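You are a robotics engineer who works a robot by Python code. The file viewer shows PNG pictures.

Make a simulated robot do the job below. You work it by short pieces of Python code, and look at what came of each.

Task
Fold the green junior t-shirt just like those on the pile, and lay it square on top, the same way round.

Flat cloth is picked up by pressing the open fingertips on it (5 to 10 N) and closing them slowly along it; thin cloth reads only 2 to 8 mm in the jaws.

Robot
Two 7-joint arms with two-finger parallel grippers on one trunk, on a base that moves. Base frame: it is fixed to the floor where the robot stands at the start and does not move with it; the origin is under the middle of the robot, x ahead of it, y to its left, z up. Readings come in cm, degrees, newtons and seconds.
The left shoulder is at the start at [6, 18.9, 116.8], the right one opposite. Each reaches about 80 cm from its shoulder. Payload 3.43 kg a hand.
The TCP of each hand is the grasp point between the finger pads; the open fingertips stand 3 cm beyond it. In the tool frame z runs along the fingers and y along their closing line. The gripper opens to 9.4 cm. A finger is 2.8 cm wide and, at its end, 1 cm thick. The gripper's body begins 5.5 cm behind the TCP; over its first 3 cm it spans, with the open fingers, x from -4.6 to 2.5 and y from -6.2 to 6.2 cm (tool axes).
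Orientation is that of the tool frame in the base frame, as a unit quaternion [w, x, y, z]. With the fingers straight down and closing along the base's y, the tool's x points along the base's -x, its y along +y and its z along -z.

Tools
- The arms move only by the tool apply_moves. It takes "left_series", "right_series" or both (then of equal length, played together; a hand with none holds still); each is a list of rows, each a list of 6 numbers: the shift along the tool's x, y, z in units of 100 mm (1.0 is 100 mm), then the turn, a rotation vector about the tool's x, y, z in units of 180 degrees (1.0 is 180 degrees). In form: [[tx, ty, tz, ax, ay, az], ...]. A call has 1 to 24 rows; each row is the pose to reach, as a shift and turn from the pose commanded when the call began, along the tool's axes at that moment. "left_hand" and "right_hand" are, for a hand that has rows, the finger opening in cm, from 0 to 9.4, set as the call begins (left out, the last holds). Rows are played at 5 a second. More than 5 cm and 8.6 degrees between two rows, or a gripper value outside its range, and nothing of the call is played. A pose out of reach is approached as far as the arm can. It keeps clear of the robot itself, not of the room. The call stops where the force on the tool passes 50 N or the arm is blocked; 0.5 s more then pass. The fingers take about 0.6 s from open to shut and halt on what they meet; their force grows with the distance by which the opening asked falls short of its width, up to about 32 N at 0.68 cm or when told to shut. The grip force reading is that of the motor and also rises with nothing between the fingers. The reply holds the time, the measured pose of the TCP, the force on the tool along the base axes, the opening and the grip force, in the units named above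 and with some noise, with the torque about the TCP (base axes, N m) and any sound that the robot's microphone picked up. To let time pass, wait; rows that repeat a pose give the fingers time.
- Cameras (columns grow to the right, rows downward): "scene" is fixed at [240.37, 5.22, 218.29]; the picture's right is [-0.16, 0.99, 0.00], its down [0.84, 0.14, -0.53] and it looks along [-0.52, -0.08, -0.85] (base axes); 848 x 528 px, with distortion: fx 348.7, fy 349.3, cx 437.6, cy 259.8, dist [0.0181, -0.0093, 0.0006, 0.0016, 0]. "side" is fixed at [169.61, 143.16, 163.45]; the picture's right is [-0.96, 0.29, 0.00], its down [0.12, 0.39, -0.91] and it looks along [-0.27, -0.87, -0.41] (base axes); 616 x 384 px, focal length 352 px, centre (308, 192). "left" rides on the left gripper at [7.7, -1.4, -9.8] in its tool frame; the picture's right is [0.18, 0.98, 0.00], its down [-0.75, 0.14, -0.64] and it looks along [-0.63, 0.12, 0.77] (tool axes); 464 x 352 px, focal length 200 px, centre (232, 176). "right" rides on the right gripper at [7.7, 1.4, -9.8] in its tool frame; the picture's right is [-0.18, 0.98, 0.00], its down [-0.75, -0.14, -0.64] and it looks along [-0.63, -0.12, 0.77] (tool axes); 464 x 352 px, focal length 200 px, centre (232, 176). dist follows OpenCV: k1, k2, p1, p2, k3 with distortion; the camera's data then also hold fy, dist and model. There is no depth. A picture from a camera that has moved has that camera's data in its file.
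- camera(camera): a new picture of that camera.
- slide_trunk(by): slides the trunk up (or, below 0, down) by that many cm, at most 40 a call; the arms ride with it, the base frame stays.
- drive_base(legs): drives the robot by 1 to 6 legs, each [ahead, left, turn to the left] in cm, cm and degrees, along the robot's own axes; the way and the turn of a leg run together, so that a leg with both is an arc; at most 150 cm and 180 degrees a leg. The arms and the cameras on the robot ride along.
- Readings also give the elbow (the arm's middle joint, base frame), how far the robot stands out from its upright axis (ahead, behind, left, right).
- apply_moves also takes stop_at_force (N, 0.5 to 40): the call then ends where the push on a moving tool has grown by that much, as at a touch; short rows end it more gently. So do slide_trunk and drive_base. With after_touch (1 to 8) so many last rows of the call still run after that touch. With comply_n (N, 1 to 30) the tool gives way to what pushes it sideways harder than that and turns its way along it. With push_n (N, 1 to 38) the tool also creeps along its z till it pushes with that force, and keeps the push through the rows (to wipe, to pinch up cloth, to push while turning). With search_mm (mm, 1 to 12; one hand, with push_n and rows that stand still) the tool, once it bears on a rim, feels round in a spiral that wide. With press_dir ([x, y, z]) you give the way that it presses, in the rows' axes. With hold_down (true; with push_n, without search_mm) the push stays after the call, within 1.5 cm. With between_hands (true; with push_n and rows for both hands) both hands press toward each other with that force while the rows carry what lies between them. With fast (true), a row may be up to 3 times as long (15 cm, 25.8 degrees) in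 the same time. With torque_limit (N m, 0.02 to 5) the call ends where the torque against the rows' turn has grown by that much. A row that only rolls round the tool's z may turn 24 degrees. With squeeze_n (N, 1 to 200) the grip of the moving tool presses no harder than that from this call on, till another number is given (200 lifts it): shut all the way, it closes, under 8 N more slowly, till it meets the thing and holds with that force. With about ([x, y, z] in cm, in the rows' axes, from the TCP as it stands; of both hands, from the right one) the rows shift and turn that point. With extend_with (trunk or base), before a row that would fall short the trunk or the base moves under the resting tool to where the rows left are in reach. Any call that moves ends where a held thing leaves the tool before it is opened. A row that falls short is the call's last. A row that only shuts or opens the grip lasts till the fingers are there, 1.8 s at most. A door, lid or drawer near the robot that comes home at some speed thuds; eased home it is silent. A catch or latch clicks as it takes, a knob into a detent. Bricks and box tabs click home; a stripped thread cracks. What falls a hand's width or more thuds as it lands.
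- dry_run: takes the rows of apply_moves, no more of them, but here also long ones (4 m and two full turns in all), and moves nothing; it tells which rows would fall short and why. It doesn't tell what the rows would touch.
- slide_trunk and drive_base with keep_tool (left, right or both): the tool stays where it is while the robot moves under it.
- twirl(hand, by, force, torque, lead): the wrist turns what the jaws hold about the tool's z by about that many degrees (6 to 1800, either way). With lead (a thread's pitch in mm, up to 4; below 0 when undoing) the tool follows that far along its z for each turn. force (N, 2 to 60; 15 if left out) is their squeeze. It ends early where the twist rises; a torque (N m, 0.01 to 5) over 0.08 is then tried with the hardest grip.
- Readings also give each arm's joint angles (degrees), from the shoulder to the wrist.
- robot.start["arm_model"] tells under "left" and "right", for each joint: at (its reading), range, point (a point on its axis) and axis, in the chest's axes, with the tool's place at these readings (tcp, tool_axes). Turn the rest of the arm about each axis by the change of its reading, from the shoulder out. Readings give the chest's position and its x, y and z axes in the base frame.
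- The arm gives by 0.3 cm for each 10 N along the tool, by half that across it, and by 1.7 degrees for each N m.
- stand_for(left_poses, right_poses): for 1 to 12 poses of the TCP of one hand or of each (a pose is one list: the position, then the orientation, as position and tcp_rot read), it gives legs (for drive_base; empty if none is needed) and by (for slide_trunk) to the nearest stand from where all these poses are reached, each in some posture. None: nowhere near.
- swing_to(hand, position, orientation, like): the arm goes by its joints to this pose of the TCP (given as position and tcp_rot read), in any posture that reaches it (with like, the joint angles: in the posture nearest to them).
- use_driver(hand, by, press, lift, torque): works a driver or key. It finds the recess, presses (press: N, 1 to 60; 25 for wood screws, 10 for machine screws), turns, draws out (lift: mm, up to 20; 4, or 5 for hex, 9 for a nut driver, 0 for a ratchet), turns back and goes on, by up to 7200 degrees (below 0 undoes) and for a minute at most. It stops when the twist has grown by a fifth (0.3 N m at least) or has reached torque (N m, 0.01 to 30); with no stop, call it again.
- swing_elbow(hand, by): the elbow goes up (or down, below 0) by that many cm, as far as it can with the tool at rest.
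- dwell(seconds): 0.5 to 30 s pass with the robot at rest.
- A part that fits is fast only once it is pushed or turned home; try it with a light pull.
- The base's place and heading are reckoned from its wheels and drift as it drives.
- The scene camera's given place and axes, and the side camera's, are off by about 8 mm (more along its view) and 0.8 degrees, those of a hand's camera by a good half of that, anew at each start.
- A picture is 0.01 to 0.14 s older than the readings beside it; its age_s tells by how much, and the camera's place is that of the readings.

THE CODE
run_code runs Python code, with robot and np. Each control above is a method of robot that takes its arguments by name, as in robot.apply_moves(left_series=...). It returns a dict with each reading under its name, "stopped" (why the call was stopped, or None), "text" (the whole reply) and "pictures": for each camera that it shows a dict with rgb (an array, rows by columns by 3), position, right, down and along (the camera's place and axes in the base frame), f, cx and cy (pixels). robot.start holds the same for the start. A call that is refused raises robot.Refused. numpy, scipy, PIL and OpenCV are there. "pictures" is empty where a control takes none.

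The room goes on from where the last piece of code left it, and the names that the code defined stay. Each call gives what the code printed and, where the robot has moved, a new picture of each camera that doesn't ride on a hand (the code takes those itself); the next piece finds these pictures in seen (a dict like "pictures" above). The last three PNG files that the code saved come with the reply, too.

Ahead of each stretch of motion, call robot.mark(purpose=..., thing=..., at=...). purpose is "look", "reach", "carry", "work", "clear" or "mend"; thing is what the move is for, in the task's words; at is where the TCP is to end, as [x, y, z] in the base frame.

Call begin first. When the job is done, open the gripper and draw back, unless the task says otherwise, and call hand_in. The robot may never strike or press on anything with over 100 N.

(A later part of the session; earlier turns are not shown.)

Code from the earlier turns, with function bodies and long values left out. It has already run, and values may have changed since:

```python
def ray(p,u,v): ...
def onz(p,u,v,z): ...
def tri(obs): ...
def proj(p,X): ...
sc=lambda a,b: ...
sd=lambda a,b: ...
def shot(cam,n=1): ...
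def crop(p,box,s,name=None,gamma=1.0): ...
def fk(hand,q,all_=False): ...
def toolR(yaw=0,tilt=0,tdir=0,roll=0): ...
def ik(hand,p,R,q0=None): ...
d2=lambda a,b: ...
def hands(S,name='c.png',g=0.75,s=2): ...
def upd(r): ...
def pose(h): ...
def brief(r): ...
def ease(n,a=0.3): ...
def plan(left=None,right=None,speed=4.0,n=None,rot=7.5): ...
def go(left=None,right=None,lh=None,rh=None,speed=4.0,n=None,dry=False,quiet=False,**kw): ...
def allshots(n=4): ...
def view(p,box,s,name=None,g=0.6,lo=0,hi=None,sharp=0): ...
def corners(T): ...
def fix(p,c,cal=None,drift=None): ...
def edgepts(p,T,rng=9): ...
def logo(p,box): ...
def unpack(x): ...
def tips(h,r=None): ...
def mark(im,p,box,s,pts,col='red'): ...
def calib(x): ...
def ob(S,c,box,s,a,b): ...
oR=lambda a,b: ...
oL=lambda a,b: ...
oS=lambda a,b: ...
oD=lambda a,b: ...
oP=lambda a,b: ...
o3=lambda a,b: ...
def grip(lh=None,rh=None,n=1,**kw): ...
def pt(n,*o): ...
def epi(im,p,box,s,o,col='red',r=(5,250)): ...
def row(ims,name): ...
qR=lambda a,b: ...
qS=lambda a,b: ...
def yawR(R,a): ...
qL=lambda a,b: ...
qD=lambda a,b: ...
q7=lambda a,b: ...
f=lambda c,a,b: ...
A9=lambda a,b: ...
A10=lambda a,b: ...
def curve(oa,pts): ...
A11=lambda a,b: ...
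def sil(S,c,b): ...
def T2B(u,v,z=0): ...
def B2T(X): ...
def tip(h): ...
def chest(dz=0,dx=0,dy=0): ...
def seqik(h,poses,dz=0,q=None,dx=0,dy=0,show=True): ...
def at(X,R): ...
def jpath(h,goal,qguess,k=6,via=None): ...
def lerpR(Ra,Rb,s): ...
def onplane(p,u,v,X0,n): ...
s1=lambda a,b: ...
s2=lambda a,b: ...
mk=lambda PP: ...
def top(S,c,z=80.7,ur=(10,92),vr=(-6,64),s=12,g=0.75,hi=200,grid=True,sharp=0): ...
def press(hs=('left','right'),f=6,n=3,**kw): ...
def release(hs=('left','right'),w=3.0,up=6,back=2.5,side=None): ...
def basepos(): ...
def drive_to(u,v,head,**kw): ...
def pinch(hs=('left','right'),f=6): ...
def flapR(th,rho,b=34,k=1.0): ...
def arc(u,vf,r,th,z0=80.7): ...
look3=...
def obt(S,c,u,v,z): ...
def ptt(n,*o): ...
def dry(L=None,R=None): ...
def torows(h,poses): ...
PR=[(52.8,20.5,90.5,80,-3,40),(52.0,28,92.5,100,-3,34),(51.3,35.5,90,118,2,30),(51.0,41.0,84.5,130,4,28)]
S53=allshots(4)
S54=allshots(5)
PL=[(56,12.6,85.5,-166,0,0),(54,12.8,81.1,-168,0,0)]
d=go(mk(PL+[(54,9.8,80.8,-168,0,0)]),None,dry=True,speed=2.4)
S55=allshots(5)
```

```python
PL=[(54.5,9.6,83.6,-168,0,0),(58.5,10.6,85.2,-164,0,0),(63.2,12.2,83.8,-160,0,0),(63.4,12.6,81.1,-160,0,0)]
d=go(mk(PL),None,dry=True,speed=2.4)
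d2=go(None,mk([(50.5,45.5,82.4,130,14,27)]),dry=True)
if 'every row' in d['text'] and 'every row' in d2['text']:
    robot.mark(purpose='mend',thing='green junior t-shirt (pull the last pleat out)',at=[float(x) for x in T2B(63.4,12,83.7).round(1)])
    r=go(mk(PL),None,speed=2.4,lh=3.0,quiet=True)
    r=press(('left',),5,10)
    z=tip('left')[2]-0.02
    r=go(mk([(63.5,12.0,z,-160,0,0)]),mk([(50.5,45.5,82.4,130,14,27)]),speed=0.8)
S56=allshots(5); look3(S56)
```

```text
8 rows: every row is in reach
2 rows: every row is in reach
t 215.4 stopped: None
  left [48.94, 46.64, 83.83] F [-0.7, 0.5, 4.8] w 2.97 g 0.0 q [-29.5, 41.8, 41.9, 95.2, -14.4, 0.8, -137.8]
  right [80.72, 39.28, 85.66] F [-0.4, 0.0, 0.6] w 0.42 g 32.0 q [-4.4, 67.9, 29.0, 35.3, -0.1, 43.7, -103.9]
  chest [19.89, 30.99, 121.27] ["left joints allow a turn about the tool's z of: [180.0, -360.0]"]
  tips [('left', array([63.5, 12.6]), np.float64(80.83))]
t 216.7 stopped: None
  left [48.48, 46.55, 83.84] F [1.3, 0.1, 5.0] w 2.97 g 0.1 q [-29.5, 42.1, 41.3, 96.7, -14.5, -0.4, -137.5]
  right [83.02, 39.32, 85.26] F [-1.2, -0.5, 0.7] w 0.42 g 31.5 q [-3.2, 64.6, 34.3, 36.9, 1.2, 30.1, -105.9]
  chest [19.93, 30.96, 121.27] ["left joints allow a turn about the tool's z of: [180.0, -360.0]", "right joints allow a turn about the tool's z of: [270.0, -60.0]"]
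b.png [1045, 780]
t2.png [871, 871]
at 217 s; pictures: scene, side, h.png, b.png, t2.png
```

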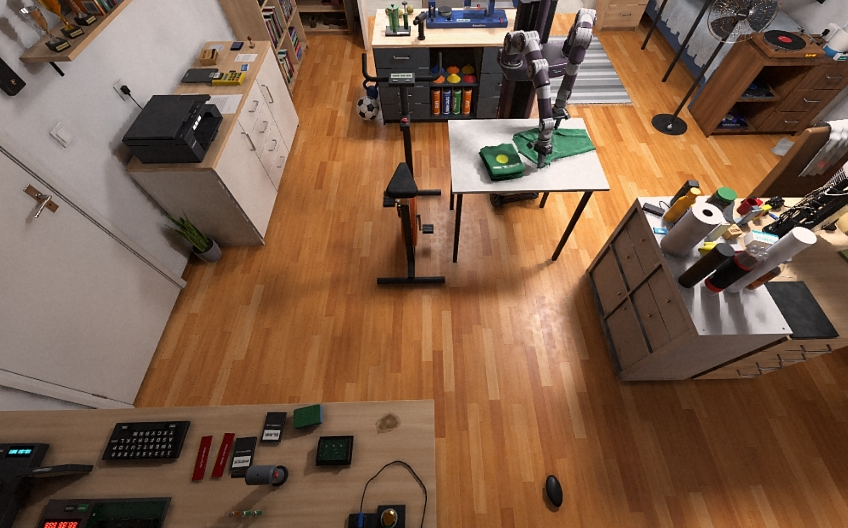

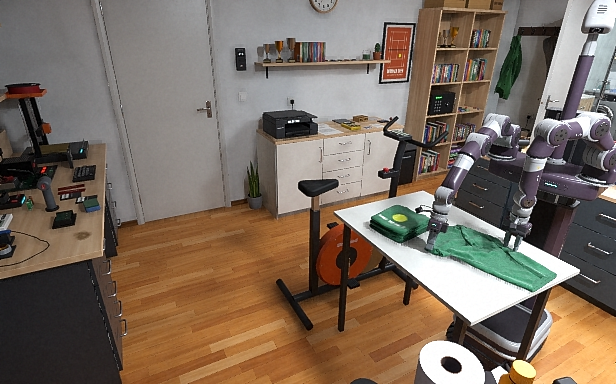

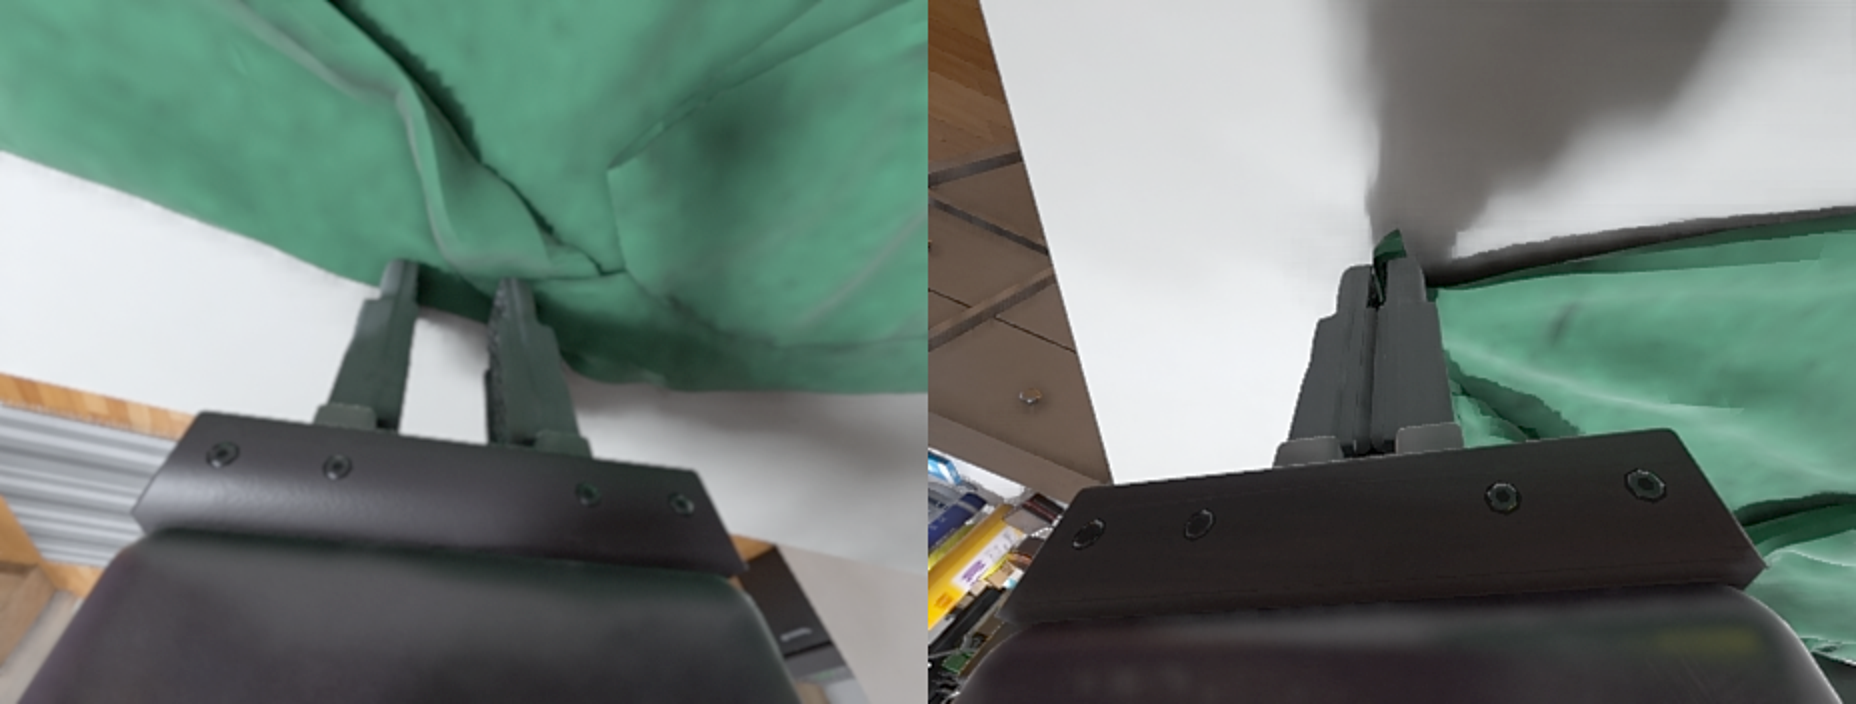

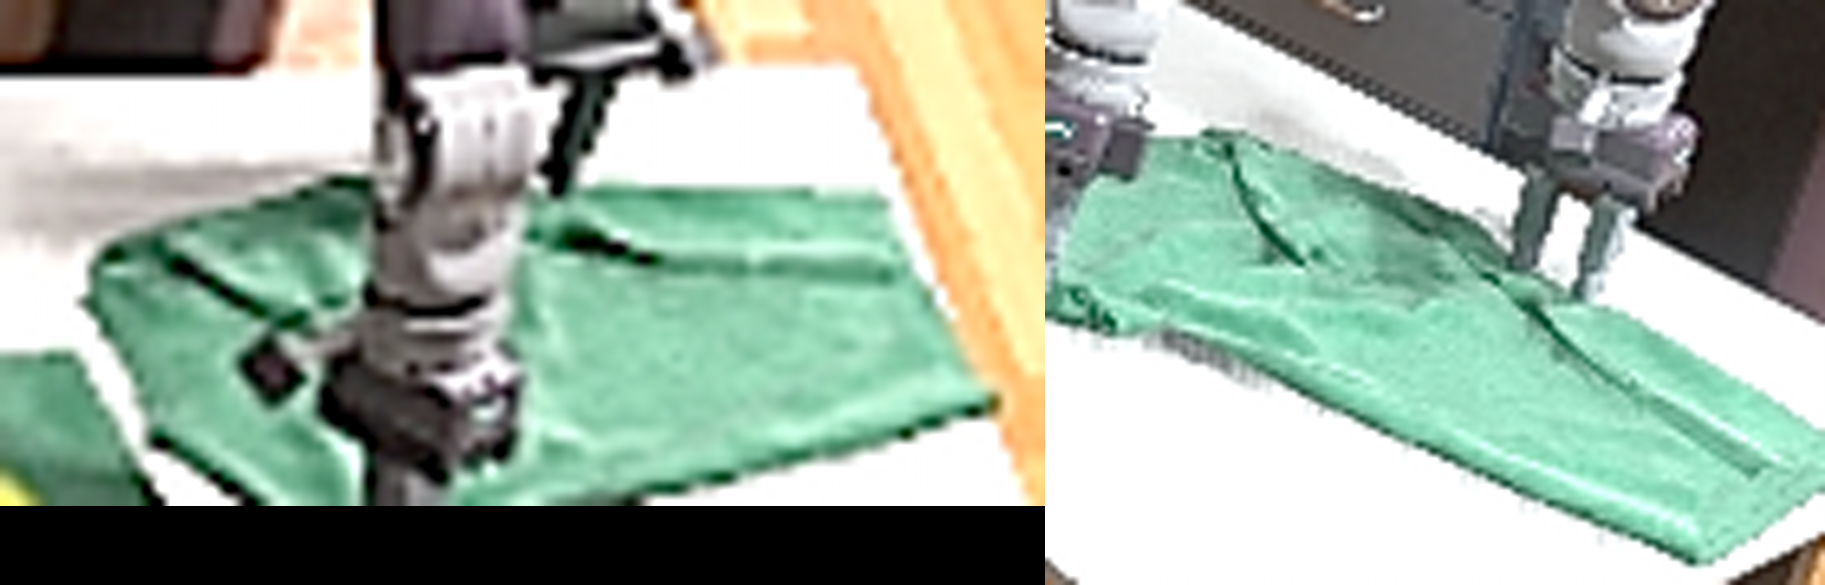

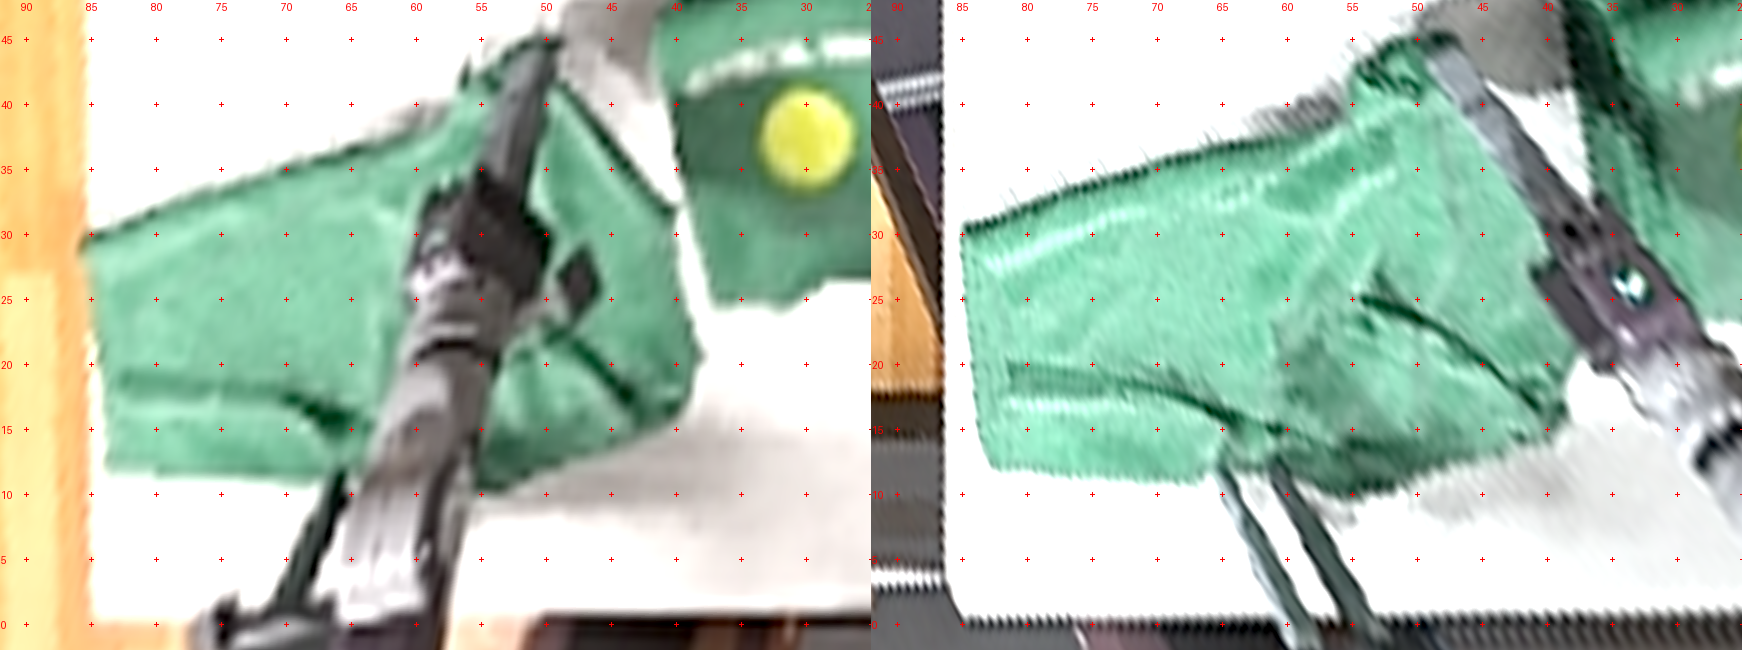

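```python
PR=[(50.5,45.8,82.0,130,14,27),(50.8,46.8,83.0,130,14,27),(51.8,44.5,87.5,132,10,28),(54.0,36,89,137,4,33)]
d=go(None,mk(PR),dry=True,speed=2.4)
if 'every row' in d['text']:
    robot.mark(purpose='mend',thing='green junior t-shirt (let go of the far cuff, reach for the near cuff)',at=[float(x) for x in mk(PR)[-1][0].round(1)])
    r=go(None,mk(PR),speed=2.4,rh=3.4)
S57=allshots(5); look3(S57,vr=(2,54))
view(S57['right'],(0,0,464,300),4,'h.png',g=0.6,hi=180,sharp=0.5)
top(S57,'right',81.2,(36,76),(8,52),22,hi=180).save('b.png')
```

```text
8 rows: every row is in reach
t 218.9 stopped: None
  left [48.44, 46.57, 83.83] F [1.1, -0.5, 5.1] w 2.97 g 0.3 q [-29.5, 42.4, 40.8, 97.0, -14.6, -0.5, -137.5]
  right [73.48, 41.27, 92.03] F [0.0, -0.4, 0.3] w 3.42 g 0.1 q [-10.3, 42.5, 42.1, 55.2, -0.2, 36.1, -105.2]
  chest [19.87, 30.94, 121.26] ["right joints allow a turn about the tool's z of: [270.0, -60.0]"]
b.png [1045, 780]
t2.png [871, 871]
at 219 s; pictures: scene, side, t2.png, h.png, b.png
```

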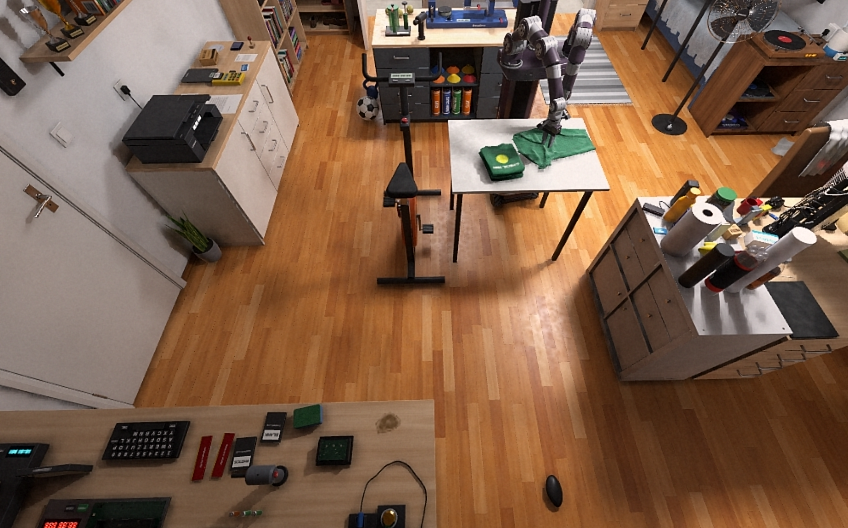

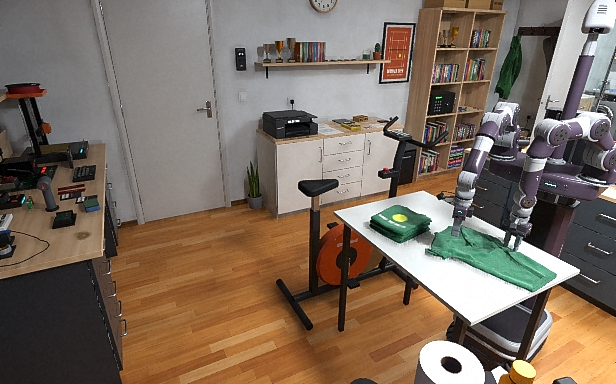

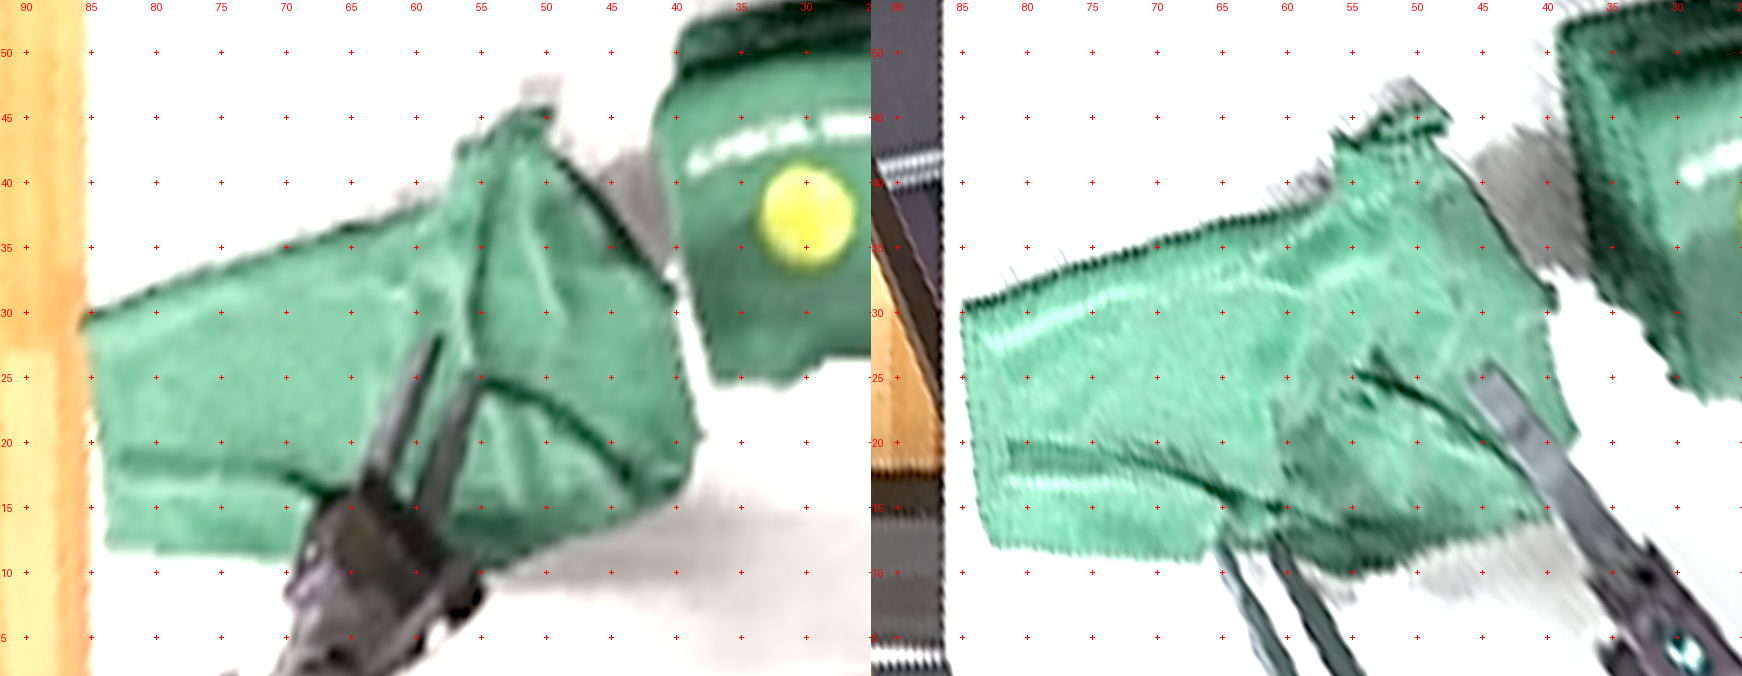

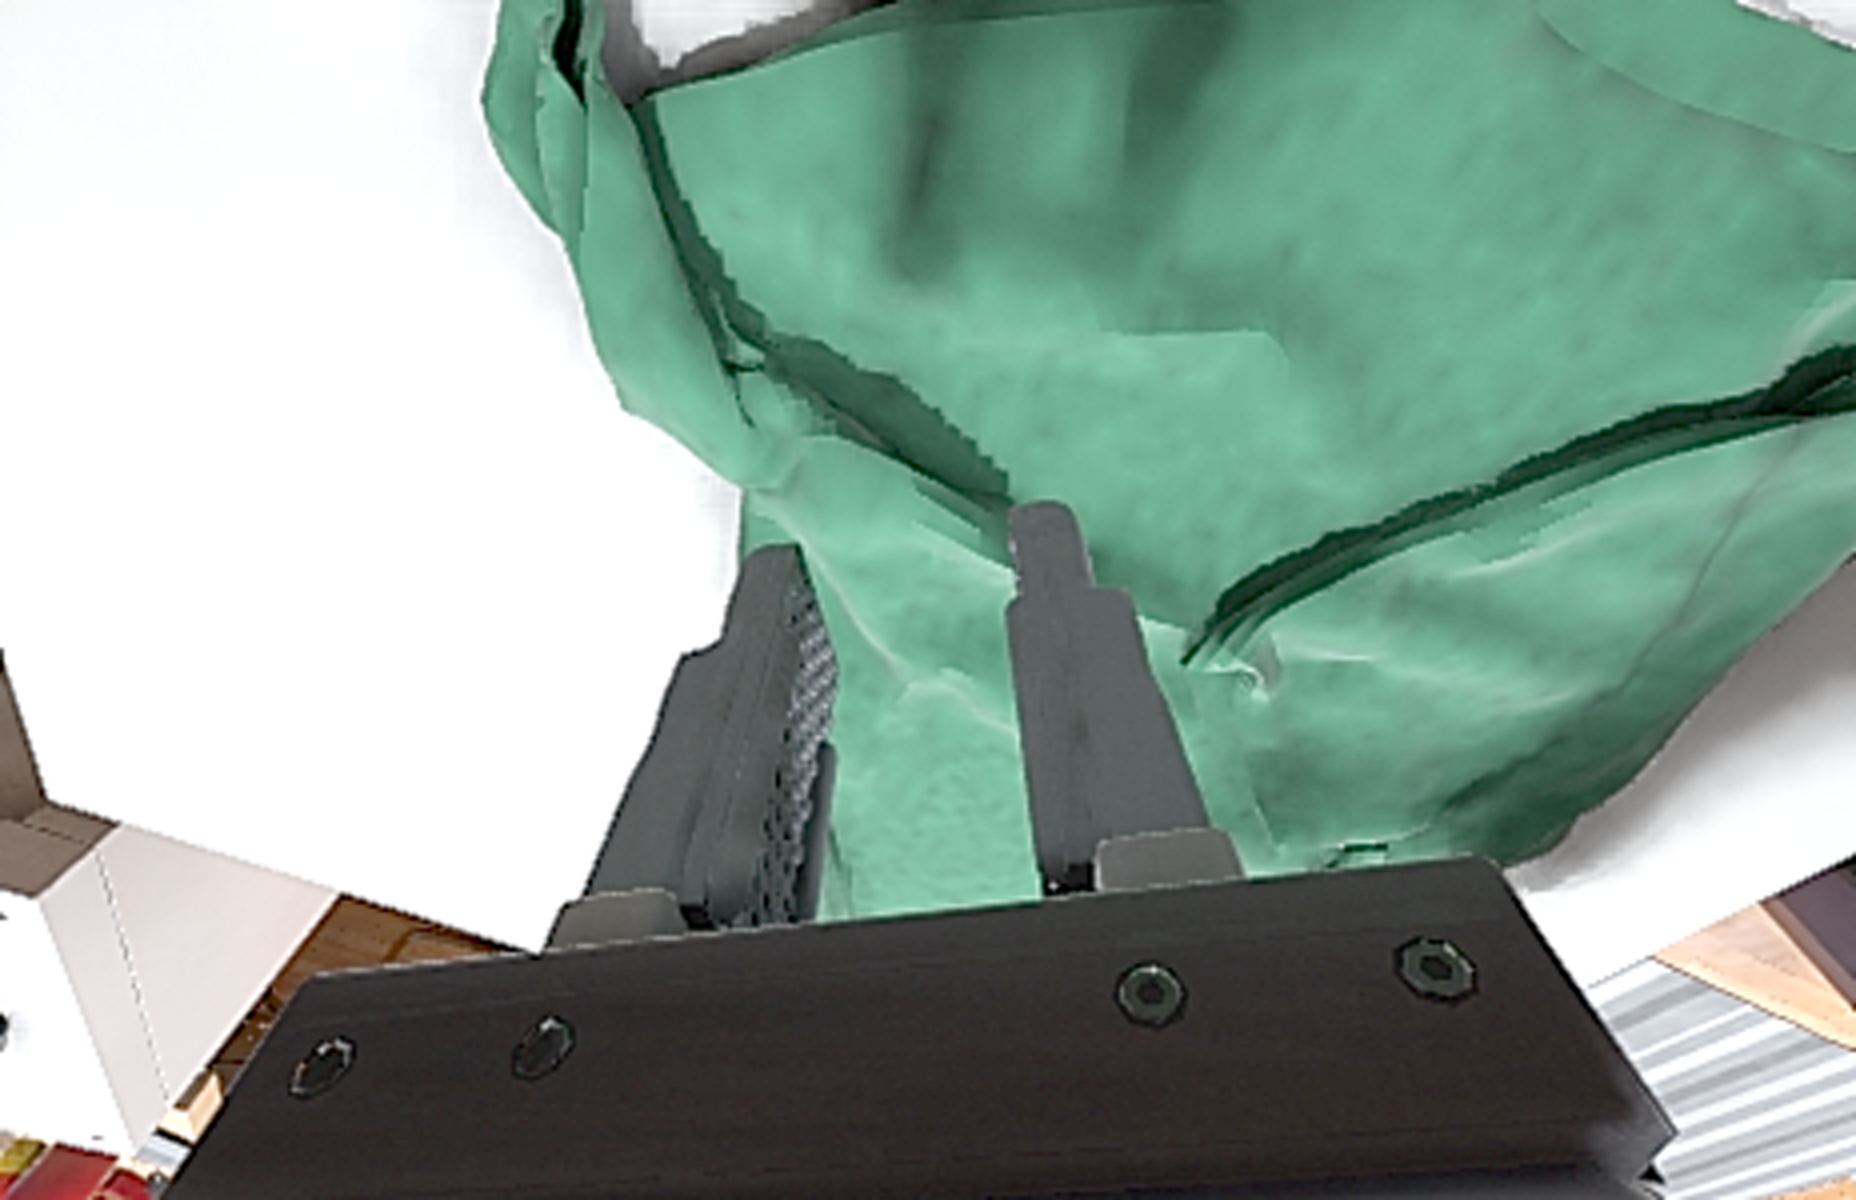

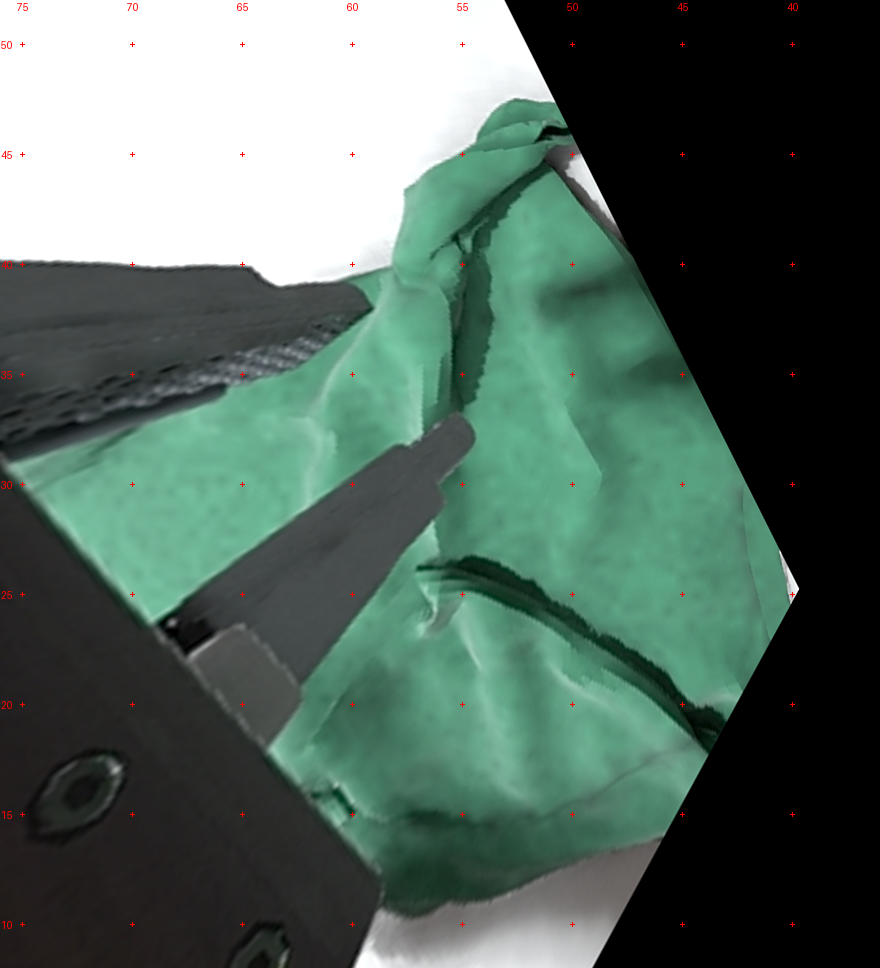

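```python
PL=[(64,12.2,84.5,-160,0,0),(71,19,86.5,-154,0,0),(76.5,23.5,84,-148,0,0),(76.5,23.6,80.8,-148,0,0)]
PR=[(54.5,34,89,139,3,35),(56,29,88.5,144,1,40),(57.6,24.2,86.5,150,0,42),(58.0,23.2,85.0,152,0,42)]
d=go(mk(PL),mk(PR),dry=True,speed=3.0)
if 'every row' in d['text']:
    robot.mark(purpose='mend',thing='green junior t-shirt (pin the back, reach for the near cuff)',at=[float(x) for x in mk(PR)[-1][0].round(1)])
    r=go(mk(PL),mk(PR),speed=3.0,lh=6.0,rh=3.6)
S58=allshots(5)
view(S58['right'],(0,0,464,260),4,'h.png',g=0.6,hi=180,sharp=0.5)
a=top(S57,'right',81.5,(44,70),(8,36),32,hi=180); b=top(S58,'right',81.5,(44,70),(8,36),32,hi=180)
row([a,b],'t.png')
i1=view(S58['scene'],(505,112,600,175),11,None,g=0.7,hi=200,sharp=0.8); i2=view(S58['side'],(420,205,560,295),6,None,g=0.7,hi=200)
row([i1,i2],'b.png')
```

```text
11 rows: every row is in reach
t 222.1 stopped: None
  left [57.41, 61.32, 83.62] F [-0.4, 0.0, 0.7] w 5.97 g 0.1 q [-6.6, 62.9, 10.9, 91.8, -0.4, 14.4, -162.9]
  right [60.32, 43.25, 88.0] F [-0.2, 0.1, 0.3] w 3.42 g 0.1 q [-22.9, 34.0, 53.0, 68.5, -0.1, 24.6, -106.9]
  chest [19.87, 31.06, 121.26] ["left joints allow a turn about the tool's z of: [10.0, -330.0]", "right joints allow a turn about the tool's z of: [280.0, -60.0]"]
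t.png [832, 832]
b.png [1045, 840]
at 222 s; pictures: scene, side, h.png, t.png, b.png
```

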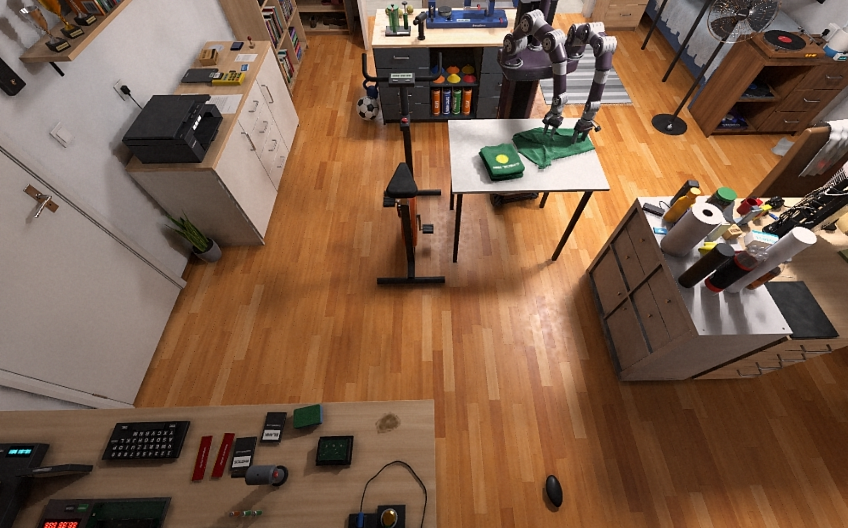

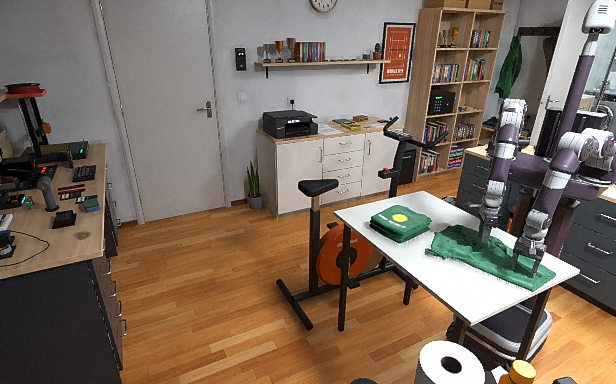

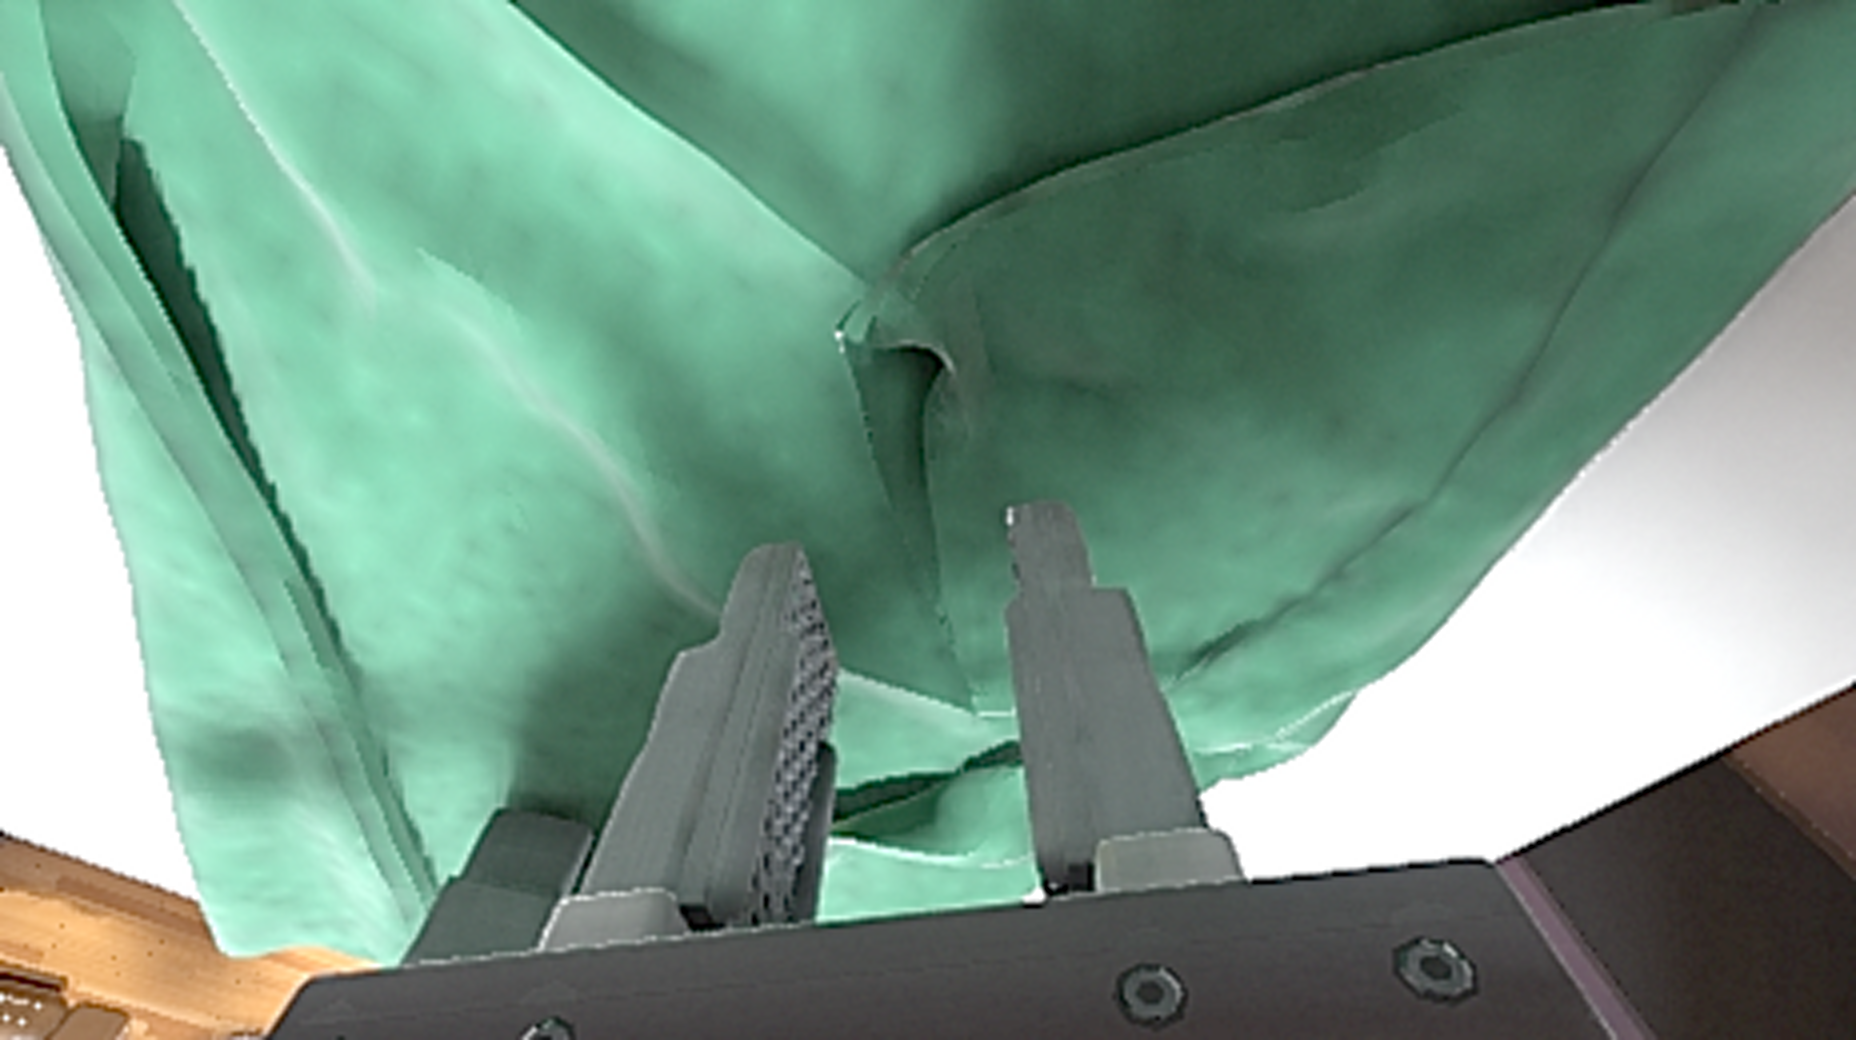

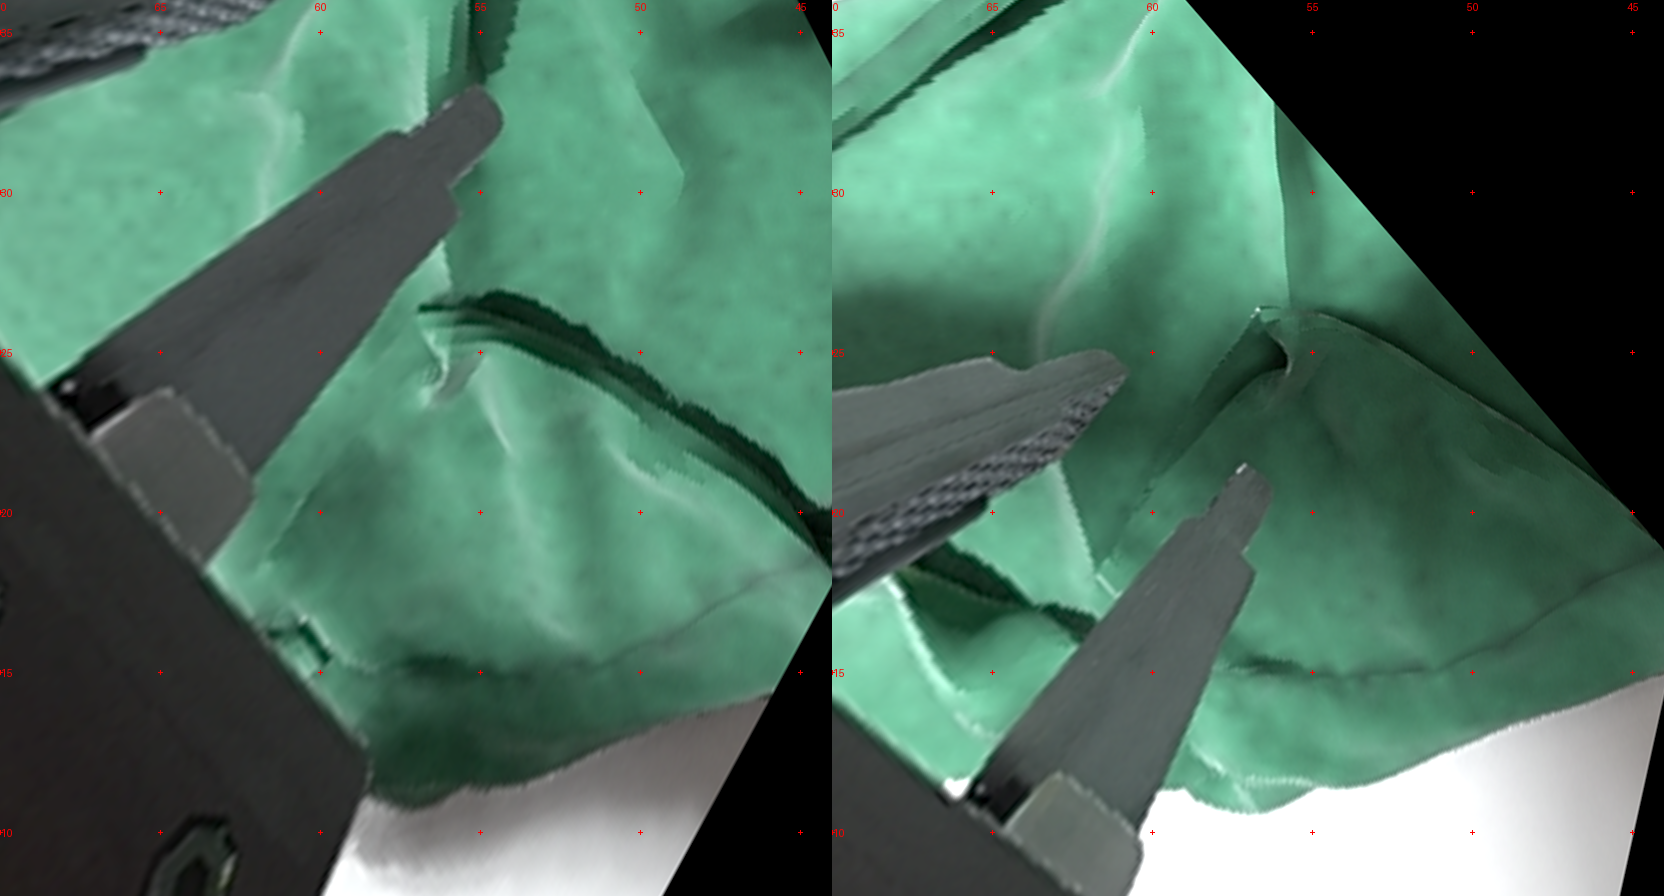

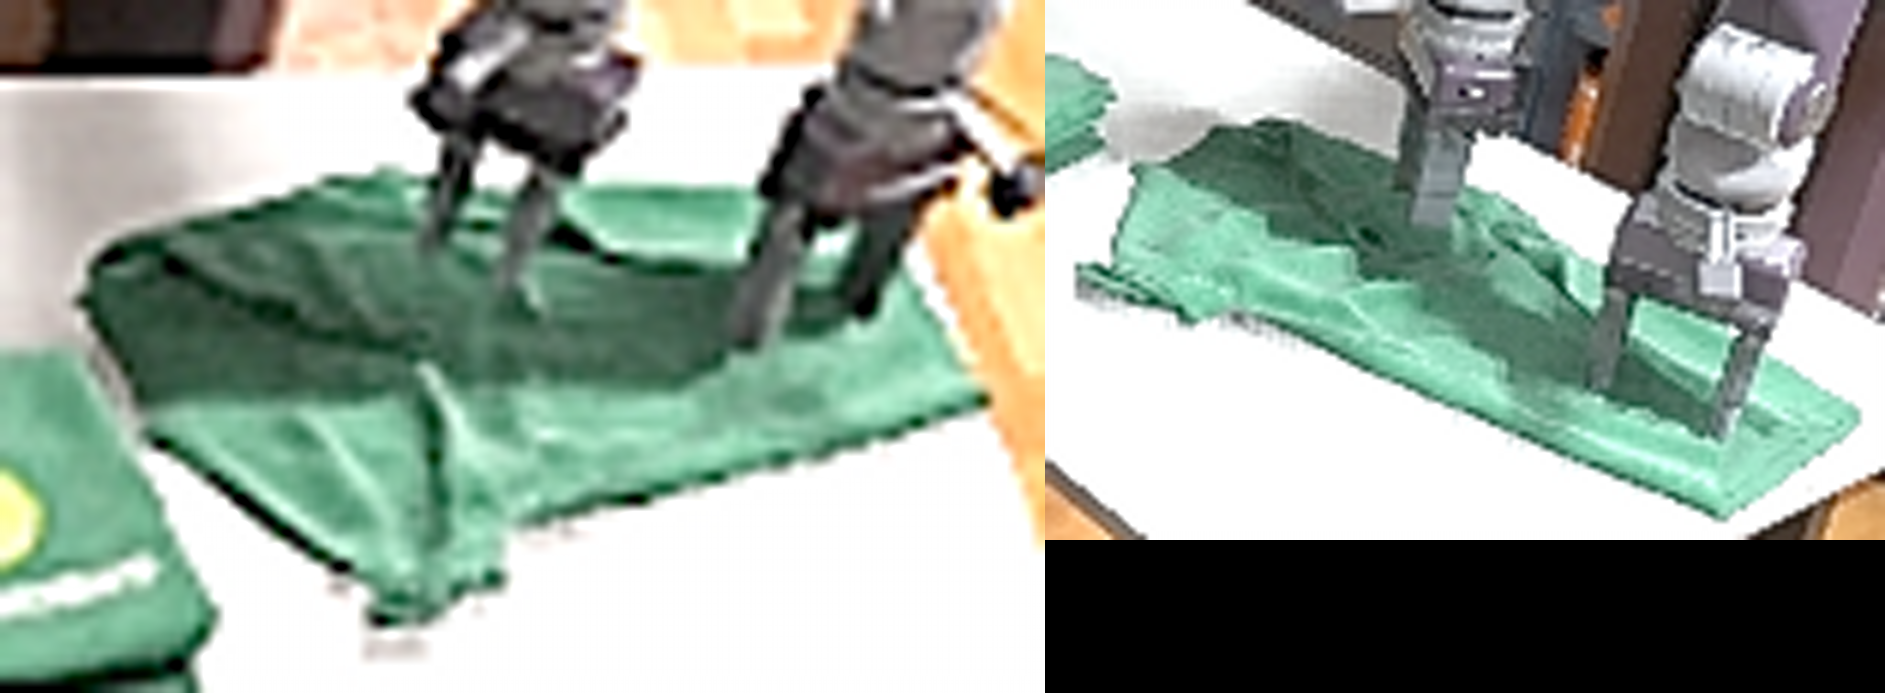

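```python
PR=[(54,27,86.5,132,0,40),(48.6,31.3,84.5,108,0,30),(47.8,32.0,81.0,104,0,30)]
d=go(None,mk(PR),dry=True,speed=2.8)
if 'every row' in d['text']:
    robot.mark(purpose='mend',thing='green junior t-shirt (stretch the cross ridges out of the back)',at=[float(x) for x in T2B(46.2,31.8,83.5).round(1)])
    r=go(None,mk(PR),speed=2.8,rh=5.5,quiet=True)
    r=press(('left','right'),4,10)
    z=tip('right')[2]-0.02
    r=go(None,mk([(46.1,31.7,z,104,0,30)]),speed=0.6)
S59=allshots(5); look3(S59,vr=(2,54))
```

```text
9 rows: every row is in reach
t 226.8 stopped: None
  left [57.42, 61.32, 83.5] F [0.6, 0.0, 4.0] w 5.97 g 0.0 q [-6.6, 63.1, 11.0, 91.6, -0.1, 14.2, -163.2]
  right [70.8, 34.59, 83.56] F [-0.3, -0.7, 3.7] w 5.52 g 0.0 q [-4.6, 48.6, 47.2, 57.2, -0.2, 26.6, -77.6]
  chest [19.87, 31.01, 121.28] ["left joints allow a turn about the tool's z of: [10.0, -330.0]", "right joints allow a turn about the tool's z of: [250.0, -90.0]"]
  tips [('left', array([76.4, 23.5]), np.float64(80.5)), ('right', array([47.8, 32. ]), np.float64(80.56))]
t 227.9 stopped: None
  left [57.41, 61.34, 83.5] F [0.6, -0.2, 3.9] w 5.97 g 0.0 q [-6.6, 63.1, 11.0, 91.6, -0.1, 14.2, -163.3]
  right [70.81, 32.94, 83.55] F [-0.4, 1.3, 4.6] w 5.52 g 0.3 q [-2.4, 47.6, 48.0, 58.5, 0.3, 25.8, -80.3]
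  chest [19.86, 31.03, 121.28] ["right joints allow a turn about the tool's z of: [250.0, -90.0]"]
b.png [1045, 780]
t2.png [871, 871]
at 228 s; pictures: scene, side, h.png, b.png, t2.png
```

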